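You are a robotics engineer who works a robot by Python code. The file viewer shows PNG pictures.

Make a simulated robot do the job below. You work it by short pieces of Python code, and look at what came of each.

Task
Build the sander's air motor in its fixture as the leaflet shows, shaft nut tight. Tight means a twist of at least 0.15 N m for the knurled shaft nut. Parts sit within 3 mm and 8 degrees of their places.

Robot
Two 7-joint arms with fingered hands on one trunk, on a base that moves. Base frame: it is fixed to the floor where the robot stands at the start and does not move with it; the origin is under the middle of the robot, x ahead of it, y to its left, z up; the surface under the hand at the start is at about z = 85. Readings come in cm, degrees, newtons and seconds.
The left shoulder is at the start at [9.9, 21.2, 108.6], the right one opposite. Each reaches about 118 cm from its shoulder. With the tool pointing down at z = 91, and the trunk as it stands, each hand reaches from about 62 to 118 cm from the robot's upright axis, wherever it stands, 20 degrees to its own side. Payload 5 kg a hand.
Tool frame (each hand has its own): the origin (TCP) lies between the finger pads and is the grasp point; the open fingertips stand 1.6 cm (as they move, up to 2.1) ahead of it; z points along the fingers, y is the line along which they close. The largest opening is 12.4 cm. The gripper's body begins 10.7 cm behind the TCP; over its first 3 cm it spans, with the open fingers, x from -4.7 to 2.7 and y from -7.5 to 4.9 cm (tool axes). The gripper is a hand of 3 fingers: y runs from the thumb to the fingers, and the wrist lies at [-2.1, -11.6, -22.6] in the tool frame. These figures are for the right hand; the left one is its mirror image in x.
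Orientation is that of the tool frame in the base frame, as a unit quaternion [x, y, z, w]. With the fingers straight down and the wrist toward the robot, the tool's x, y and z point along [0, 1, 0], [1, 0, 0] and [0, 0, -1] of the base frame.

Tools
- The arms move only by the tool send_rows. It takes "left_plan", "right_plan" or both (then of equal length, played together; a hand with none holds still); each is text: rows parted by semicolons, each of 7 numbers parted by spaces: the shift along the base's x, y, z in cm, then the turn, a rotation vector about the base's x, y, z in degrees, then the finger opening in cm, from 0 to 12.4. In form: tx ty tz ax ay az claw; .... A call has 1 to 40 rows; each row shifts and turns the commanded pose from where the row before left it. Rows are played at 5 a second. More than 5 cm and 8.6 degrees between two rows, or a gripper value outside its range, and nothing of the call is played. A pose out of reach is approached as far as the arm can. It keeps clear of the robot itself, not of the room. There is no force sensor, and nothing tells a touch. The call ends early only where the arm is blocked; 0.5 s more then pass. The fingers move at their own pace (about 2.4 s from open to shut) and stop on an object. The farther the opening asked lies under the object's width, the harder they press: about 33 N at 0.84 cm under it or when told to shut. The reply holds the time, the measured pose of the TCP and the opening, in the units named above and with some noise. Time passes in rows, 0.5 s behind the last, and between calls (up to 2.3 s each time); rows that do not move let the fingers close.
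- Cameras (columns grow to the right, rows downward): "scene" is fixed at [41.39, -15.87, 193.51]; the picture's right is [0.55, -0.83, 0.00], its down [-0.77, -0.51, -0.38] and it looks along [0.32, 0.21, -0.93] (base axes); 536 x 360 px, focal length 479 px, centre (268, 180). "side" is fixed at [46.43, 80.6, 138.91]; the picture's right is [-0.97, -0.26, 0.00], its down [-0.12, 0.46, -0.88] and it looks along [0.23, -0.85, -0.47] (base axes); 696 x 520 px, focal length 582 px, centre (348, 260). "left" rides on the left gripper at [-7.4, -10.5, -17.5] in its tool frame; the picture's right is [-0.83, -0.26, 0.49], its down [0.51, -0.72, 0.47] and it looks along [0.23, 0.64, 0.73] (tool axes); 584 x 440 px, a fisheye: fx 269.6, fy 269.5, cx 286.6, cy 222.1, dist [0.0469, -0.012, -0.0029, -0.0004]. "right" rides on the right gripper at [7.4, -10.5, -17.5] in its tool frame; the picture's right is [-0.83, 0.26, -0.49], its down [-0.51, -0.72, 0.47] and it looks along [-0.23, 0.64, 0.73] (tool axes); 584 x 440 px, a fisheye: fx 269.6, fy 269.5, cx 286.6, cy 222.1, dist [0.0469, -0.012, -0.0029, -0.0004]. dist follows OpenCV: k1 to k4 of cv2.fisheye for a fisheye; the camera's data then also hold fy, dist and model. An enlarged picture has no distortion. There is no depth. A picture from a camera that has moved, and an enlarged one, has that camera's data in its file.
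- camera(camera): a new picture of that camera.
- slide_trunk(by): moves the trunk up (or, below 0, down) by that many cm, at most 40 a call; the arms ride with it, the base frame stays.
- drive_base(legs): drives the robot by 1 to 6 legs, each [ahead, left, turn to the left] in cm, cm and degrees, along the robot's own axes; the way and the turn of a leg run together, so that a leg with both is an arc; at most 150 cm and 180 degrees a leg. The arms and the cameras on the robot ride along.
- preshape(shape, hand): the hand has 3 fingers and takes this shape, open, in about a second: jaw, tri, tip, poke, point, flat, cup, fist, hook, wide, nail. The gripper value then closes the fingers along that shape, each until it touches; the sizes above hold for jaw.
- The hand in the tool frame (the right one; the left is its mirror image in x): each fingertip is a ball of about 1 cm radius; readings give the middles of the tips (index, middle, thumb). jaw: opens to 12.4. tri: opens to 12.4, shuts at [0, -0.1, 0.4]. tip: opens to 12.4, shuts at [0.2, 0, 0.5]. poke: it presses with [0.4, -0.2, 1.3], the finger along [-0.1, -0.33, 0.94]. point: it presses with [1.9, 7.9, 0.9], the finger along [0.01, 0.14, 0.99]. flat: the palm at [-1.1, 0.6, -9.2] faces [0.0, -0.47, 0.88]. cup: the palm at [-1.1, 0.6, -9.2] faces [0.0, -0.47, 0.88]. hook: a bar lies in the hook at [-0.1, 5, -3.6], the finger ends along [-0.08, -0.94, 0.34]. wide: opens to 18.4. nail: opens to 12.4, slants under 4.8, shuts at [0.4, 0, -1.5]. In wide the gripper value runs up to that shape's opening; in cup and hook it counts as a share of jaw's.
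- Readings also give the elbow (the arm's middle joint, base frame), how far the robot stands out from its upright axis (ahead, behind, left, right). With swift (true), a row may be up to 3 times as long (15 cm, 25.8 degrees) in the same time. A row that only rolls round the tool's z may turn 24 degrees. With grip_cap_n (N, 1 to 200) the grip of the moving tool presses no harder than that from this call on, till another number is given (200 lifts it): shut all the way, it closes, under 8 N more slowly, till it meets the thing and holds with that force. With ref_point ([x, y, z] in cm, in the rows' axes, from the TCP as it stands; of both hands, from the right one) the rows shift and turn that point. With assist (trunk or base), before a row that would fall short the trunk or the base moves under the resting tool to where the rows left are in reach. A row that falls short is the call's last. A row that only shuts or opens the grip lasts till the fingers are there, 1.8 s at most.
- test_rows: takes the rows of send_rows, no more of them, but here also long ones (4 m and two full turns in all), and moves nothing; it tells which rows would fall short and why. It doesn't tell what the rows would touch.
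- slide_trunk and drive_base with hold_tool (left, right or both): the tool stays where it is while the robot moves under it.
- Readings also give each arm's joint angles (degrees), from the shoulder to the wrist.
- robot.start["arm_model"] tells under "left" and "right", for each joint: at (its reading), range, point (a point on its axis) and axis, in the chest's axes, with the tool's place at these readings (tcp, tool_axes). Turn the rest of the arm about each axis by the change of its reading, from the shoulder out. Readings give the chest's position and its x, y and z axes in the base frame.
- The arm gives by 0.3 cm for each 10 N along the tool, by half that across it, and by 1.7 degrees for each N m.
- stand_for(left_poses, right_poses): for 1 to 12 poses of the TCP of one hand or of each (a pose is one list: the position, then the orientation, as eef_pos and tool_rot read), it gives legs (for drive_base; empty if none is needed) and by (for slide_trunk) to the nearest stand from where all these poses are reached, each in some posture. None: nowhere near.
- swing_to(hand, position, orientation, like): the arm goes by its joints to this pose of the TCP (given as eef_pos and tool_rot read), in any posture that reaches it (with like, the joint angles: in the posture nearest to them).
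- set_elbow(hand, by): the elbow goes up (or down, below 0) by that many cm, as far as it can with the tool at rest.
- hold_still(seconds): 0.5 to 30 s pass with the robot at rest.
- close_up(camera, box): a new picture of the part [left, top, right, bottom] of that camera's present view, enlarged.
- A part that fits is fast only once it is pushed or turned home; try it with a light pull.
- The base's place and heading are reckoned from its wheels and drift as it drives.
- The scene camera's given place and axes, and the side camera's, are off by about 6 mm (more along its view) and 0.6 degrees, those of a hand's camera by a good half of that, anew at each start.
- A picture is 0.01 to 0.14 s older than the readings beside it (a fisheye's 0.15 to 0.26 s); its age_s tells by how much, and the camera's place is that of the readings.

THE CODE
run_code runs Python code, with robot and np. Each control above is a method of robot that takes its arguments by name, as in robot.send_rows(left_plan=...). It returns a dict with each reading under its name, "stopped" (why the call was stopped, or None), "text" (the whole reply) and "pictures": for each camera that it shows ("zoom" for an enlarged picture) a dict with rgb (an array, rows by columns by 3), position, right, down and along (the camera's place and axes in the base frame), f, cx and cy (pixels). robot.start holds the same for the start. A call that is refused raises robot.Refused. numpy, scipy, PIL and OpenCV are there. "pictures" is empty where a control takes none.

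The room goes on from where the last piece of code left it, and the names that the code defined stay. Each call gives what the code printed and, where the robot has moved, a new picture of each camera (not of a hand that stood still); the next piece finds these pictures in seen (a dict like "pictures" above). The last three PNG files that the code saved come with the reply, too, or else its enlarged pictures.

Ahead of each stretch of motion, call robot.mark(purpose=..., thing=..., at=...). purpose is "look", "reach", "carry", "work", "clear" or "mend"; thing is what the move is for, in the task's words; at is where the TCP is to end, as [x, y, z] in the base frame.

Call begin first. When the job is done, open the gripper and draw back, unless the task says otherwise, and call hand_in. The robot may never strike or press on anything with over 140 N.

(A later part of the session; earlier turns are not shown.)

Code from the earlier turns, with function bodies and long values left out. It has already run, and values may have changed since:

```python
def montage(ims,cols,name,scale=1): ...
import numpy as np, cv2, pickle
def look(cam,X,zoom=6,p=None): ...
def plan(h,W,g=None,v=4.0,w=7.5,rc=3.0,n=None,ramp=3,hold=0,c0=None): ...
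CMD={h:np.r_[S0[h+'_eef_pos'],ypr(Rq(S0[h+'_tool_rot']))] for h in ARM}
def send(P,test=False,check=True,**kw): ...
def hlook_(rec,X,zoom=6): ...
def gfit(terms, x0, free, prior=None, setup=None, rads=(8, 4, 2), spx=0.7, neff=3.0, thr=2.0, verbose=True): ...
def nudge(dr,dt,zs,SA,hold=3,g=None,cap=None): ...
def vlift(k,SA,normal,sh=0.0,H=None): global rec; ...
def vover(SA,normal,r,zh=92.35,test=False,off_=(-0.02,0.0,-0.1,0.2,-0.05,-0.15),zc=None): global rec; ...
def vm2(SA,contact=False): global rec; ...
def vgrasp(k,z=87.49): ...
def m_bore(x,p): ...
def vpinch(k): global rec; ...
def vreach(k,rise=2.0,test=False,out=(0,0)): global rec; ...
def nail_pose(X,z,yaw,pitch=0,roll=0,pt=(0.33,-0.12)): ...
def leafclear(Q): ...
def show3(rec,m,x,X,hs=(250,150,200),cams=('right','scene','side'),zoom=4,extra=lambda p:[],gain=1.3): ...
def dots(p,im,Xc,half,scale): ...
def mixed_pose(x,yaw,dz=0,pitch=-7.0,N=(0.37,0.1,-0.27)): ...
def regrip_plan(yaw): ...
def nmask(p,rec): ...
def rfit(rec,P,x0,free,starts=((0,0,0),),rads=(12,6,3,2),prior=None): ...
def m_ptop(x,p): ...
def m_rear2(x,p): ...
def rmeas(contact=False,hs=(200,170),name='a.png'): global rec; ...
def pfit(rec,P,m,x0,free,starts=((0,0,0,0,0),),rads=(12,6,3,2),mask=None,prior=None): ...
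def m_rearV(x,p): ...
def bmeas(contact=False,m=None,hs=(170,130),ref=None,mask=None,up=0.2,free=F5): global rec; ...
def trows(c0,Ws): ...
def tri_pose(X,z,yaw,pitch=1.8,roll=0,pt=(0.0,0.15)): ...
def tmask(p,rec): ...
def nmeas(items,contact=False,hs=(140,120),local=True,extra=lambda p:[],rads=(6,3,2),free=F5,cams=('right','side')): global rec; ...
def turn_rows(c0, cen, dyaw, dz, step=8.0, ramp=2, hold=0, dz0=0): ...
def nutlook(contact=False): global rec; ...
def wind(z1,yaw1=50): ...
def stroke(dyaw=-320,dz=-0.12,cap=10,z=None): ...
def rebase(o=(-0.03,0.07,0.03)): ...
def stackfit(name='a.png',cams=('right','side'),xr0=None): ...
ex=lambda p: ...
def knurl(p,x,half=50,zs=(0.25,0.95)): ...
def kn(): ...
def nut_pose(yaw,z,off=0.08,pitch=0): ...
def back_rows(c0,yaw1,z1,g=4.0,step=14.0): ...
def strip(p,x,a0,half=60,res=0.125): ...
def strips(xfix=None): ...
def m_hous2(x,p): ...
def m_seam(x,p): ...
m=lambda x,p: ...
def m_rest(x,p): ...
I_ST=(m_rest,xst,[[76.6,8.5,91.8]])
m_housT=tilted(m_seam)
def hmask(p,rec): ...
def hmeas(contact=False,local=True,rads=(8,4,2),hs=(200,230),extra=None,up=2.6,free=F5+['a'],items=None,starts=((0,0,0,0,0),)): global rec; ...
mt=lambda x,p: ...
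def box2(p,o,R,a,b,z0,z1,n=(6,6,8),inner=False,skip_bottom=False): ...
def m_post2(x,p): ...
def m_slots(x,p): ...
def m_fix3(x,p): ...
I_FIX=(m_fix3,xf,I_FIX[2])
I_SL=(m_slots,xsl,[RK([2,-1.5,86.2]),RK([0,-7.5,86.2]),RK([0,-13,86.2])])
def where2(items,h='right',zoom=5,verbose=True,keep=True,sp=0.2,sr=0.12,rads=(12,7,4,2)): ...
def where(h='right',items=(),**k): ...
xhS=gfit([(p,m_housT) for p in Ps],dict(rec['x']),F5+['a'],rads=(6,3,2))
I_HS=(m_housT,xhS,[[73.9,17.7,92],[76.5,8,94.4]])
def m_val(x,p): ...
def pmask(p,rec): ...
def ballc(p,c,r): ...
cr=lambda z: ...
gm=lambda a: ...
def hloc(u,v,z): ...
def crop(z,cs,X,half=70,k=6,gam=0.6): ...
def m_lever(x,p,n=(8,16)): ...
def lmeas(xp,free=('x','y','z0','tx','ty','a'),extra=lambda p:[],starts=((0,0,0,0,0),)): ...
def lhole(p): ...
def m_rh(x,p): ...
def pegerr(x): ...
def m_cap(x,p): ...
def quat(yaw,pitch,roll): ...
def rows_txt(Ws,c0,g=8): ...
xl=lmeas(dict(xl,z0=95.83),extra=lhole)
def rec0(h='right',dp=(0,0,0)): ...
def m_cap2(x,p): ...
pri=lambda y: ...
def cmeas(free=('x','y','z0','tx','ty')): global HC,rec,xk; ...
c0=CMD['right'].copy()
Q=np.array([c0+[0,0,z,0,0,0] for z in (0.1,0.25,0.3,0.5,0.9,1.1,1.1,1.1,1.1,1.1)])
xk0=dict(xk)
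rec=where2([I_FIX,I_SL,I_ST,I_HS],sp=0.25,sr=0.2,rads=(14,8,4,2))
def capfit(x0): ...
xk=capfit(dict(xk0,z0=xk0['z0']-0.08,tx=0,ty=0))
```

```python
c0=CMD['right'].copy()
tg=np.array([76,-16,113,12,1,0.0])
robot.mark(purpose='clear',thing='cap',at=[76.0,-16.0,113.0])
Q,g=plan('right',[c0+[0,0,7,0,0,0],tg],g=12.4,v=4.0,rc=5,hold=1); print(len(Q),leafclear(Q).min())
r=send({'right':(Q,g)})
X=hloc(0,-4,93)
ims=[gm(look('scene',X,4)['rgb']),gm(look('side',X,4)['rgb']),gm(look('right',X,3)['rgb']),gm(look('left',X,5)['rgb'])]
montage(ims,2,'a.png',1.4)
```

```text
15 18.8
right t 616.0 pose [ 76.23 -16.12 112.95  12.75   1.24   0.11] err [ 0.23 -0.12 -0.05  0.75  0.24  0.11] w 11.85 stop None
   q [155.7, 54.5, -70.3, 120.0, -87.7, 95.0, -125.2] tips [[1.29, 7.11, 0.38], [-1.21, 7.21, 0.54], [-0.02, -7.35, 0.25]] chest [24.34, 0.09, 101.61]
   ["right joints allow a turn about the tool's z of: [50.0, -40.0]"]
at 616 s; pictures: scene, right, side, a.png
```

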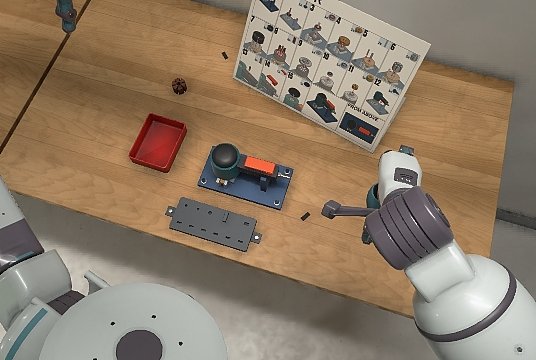

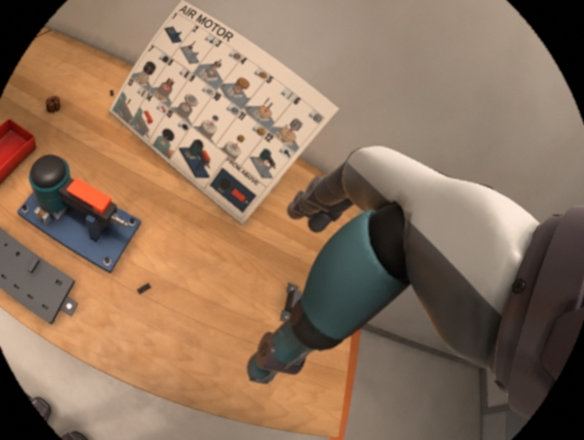

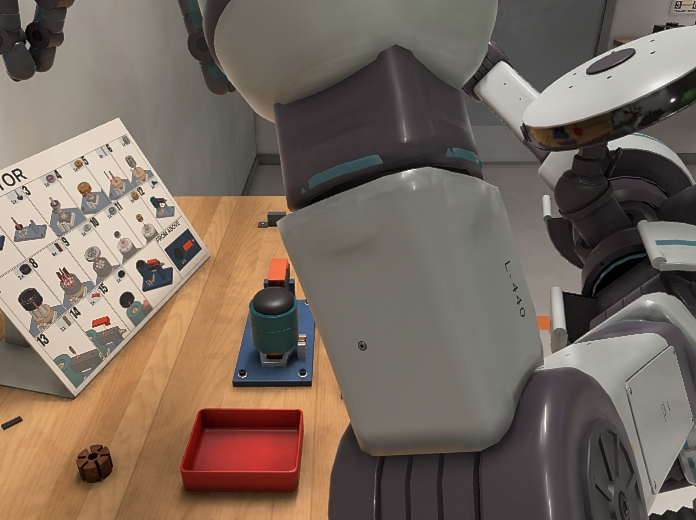

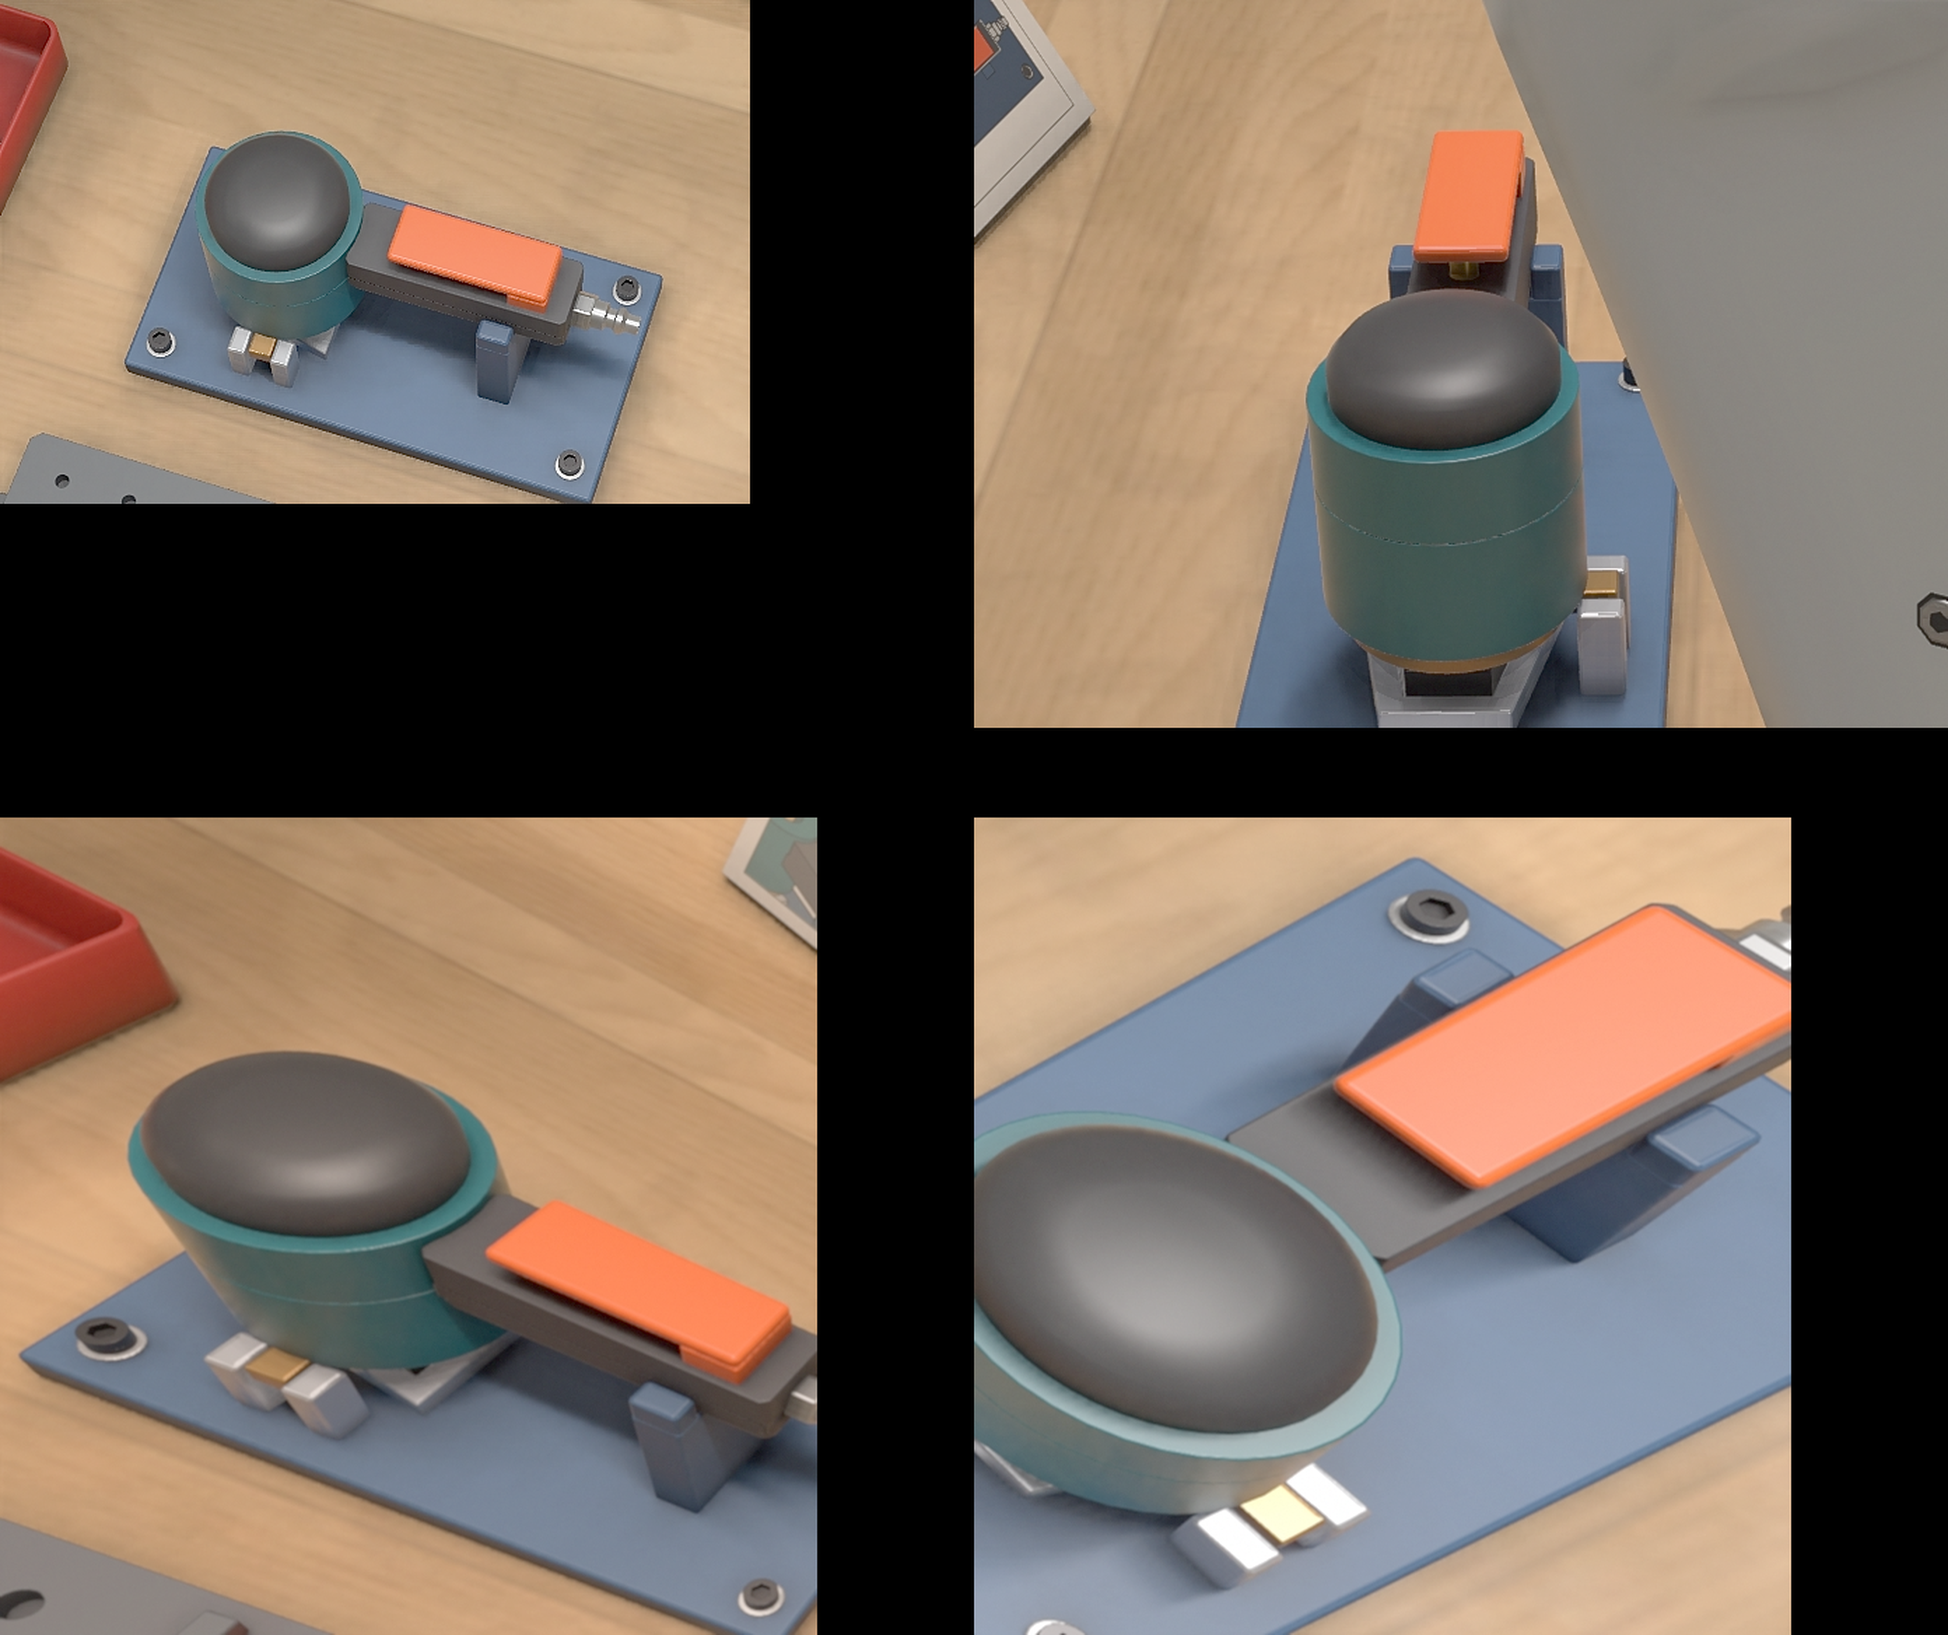

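```python
X=hloc(0,-4,93); P=[look('scene',X,5),look('side',X,5)]
def m_h2(x,p): return m_housT(x,p)
y=gfit([(p,m_lever) for p in P],dict(xl),['x','y','z0','a'],rads=(4,2)); print('lever',(np.array([y['x'],y['y'],0])-hloc(0,-8.3,0)).round(3),y['z0'],y['a']-xhS['a'])
y=gfit([(p,m_cap2) for p in P],dict(xk,tx=0,ty=0),['x','y','z0'],rads=(4,2)); print('cap',y['x']-xhS['x'],y['y']-xhS['y'],y['z0']+y['h0']-94.89)
y=gfit([(p,m_h2) for p in P],dict(xhS),['x','y','z0','a'],rads=(3,2)); print('housing',y['x']-xhS['x'],y['y']-xhS['y'],y['z0'],y['a'])
a=robot.start['pictures']['scene']['rgb']; b=robot.camera(camera='scene')['pictures']['scene']['rgb']
montage([a,b],2,'a.png',1.8)
```

```text
x=76.206(0.011) y=9.701(0.016) z0=95.880(0.013) a=16.253(0.269) | [(40, 0.17), (48, 0.33)]
lever [ 0.002 -0.033  0.   ] 95.88013567691435 -0.09774604409872367
x=73.827(0.011) y=17.680(0.012) z0=94.517(0.011) | [(82, 0.24), (81, 0.27)]
cap -0.040336935358538994 -0.01872397152209615 -0.02322975247773229
x=73.878(0.007) y=17.684(0.009) z0=88.954(0.011) a=16.176(0.112) | [(144, 0.32), (118, 0.6)]
housing 0.010174240878342289 -0.01458542238167837 88.95393679838875 16.17597127786591
at 616 s; pictures: a.png
```

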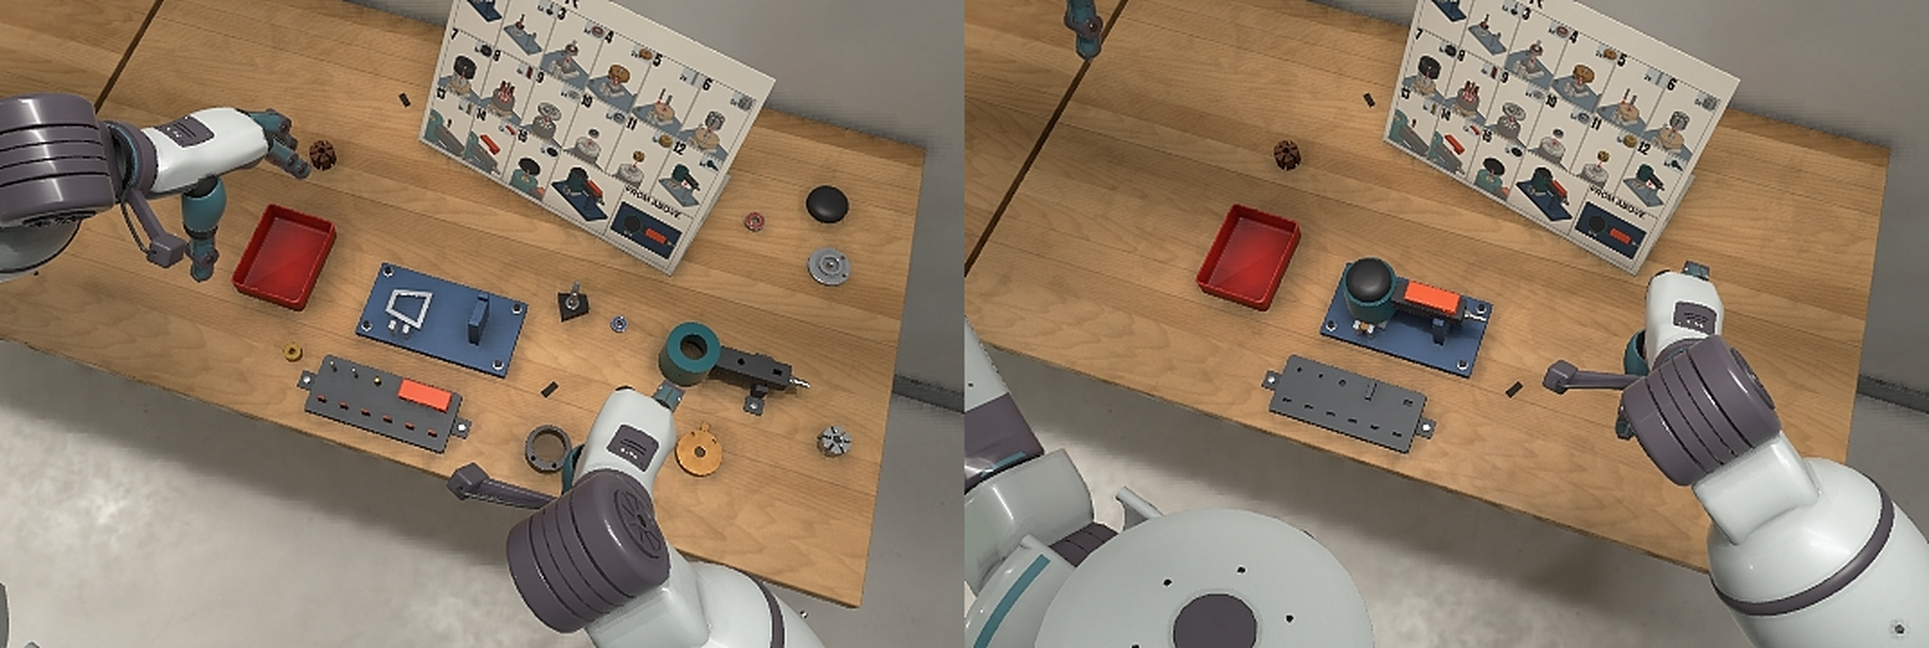

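Request:
hand_in()

```text
Handed in.
```

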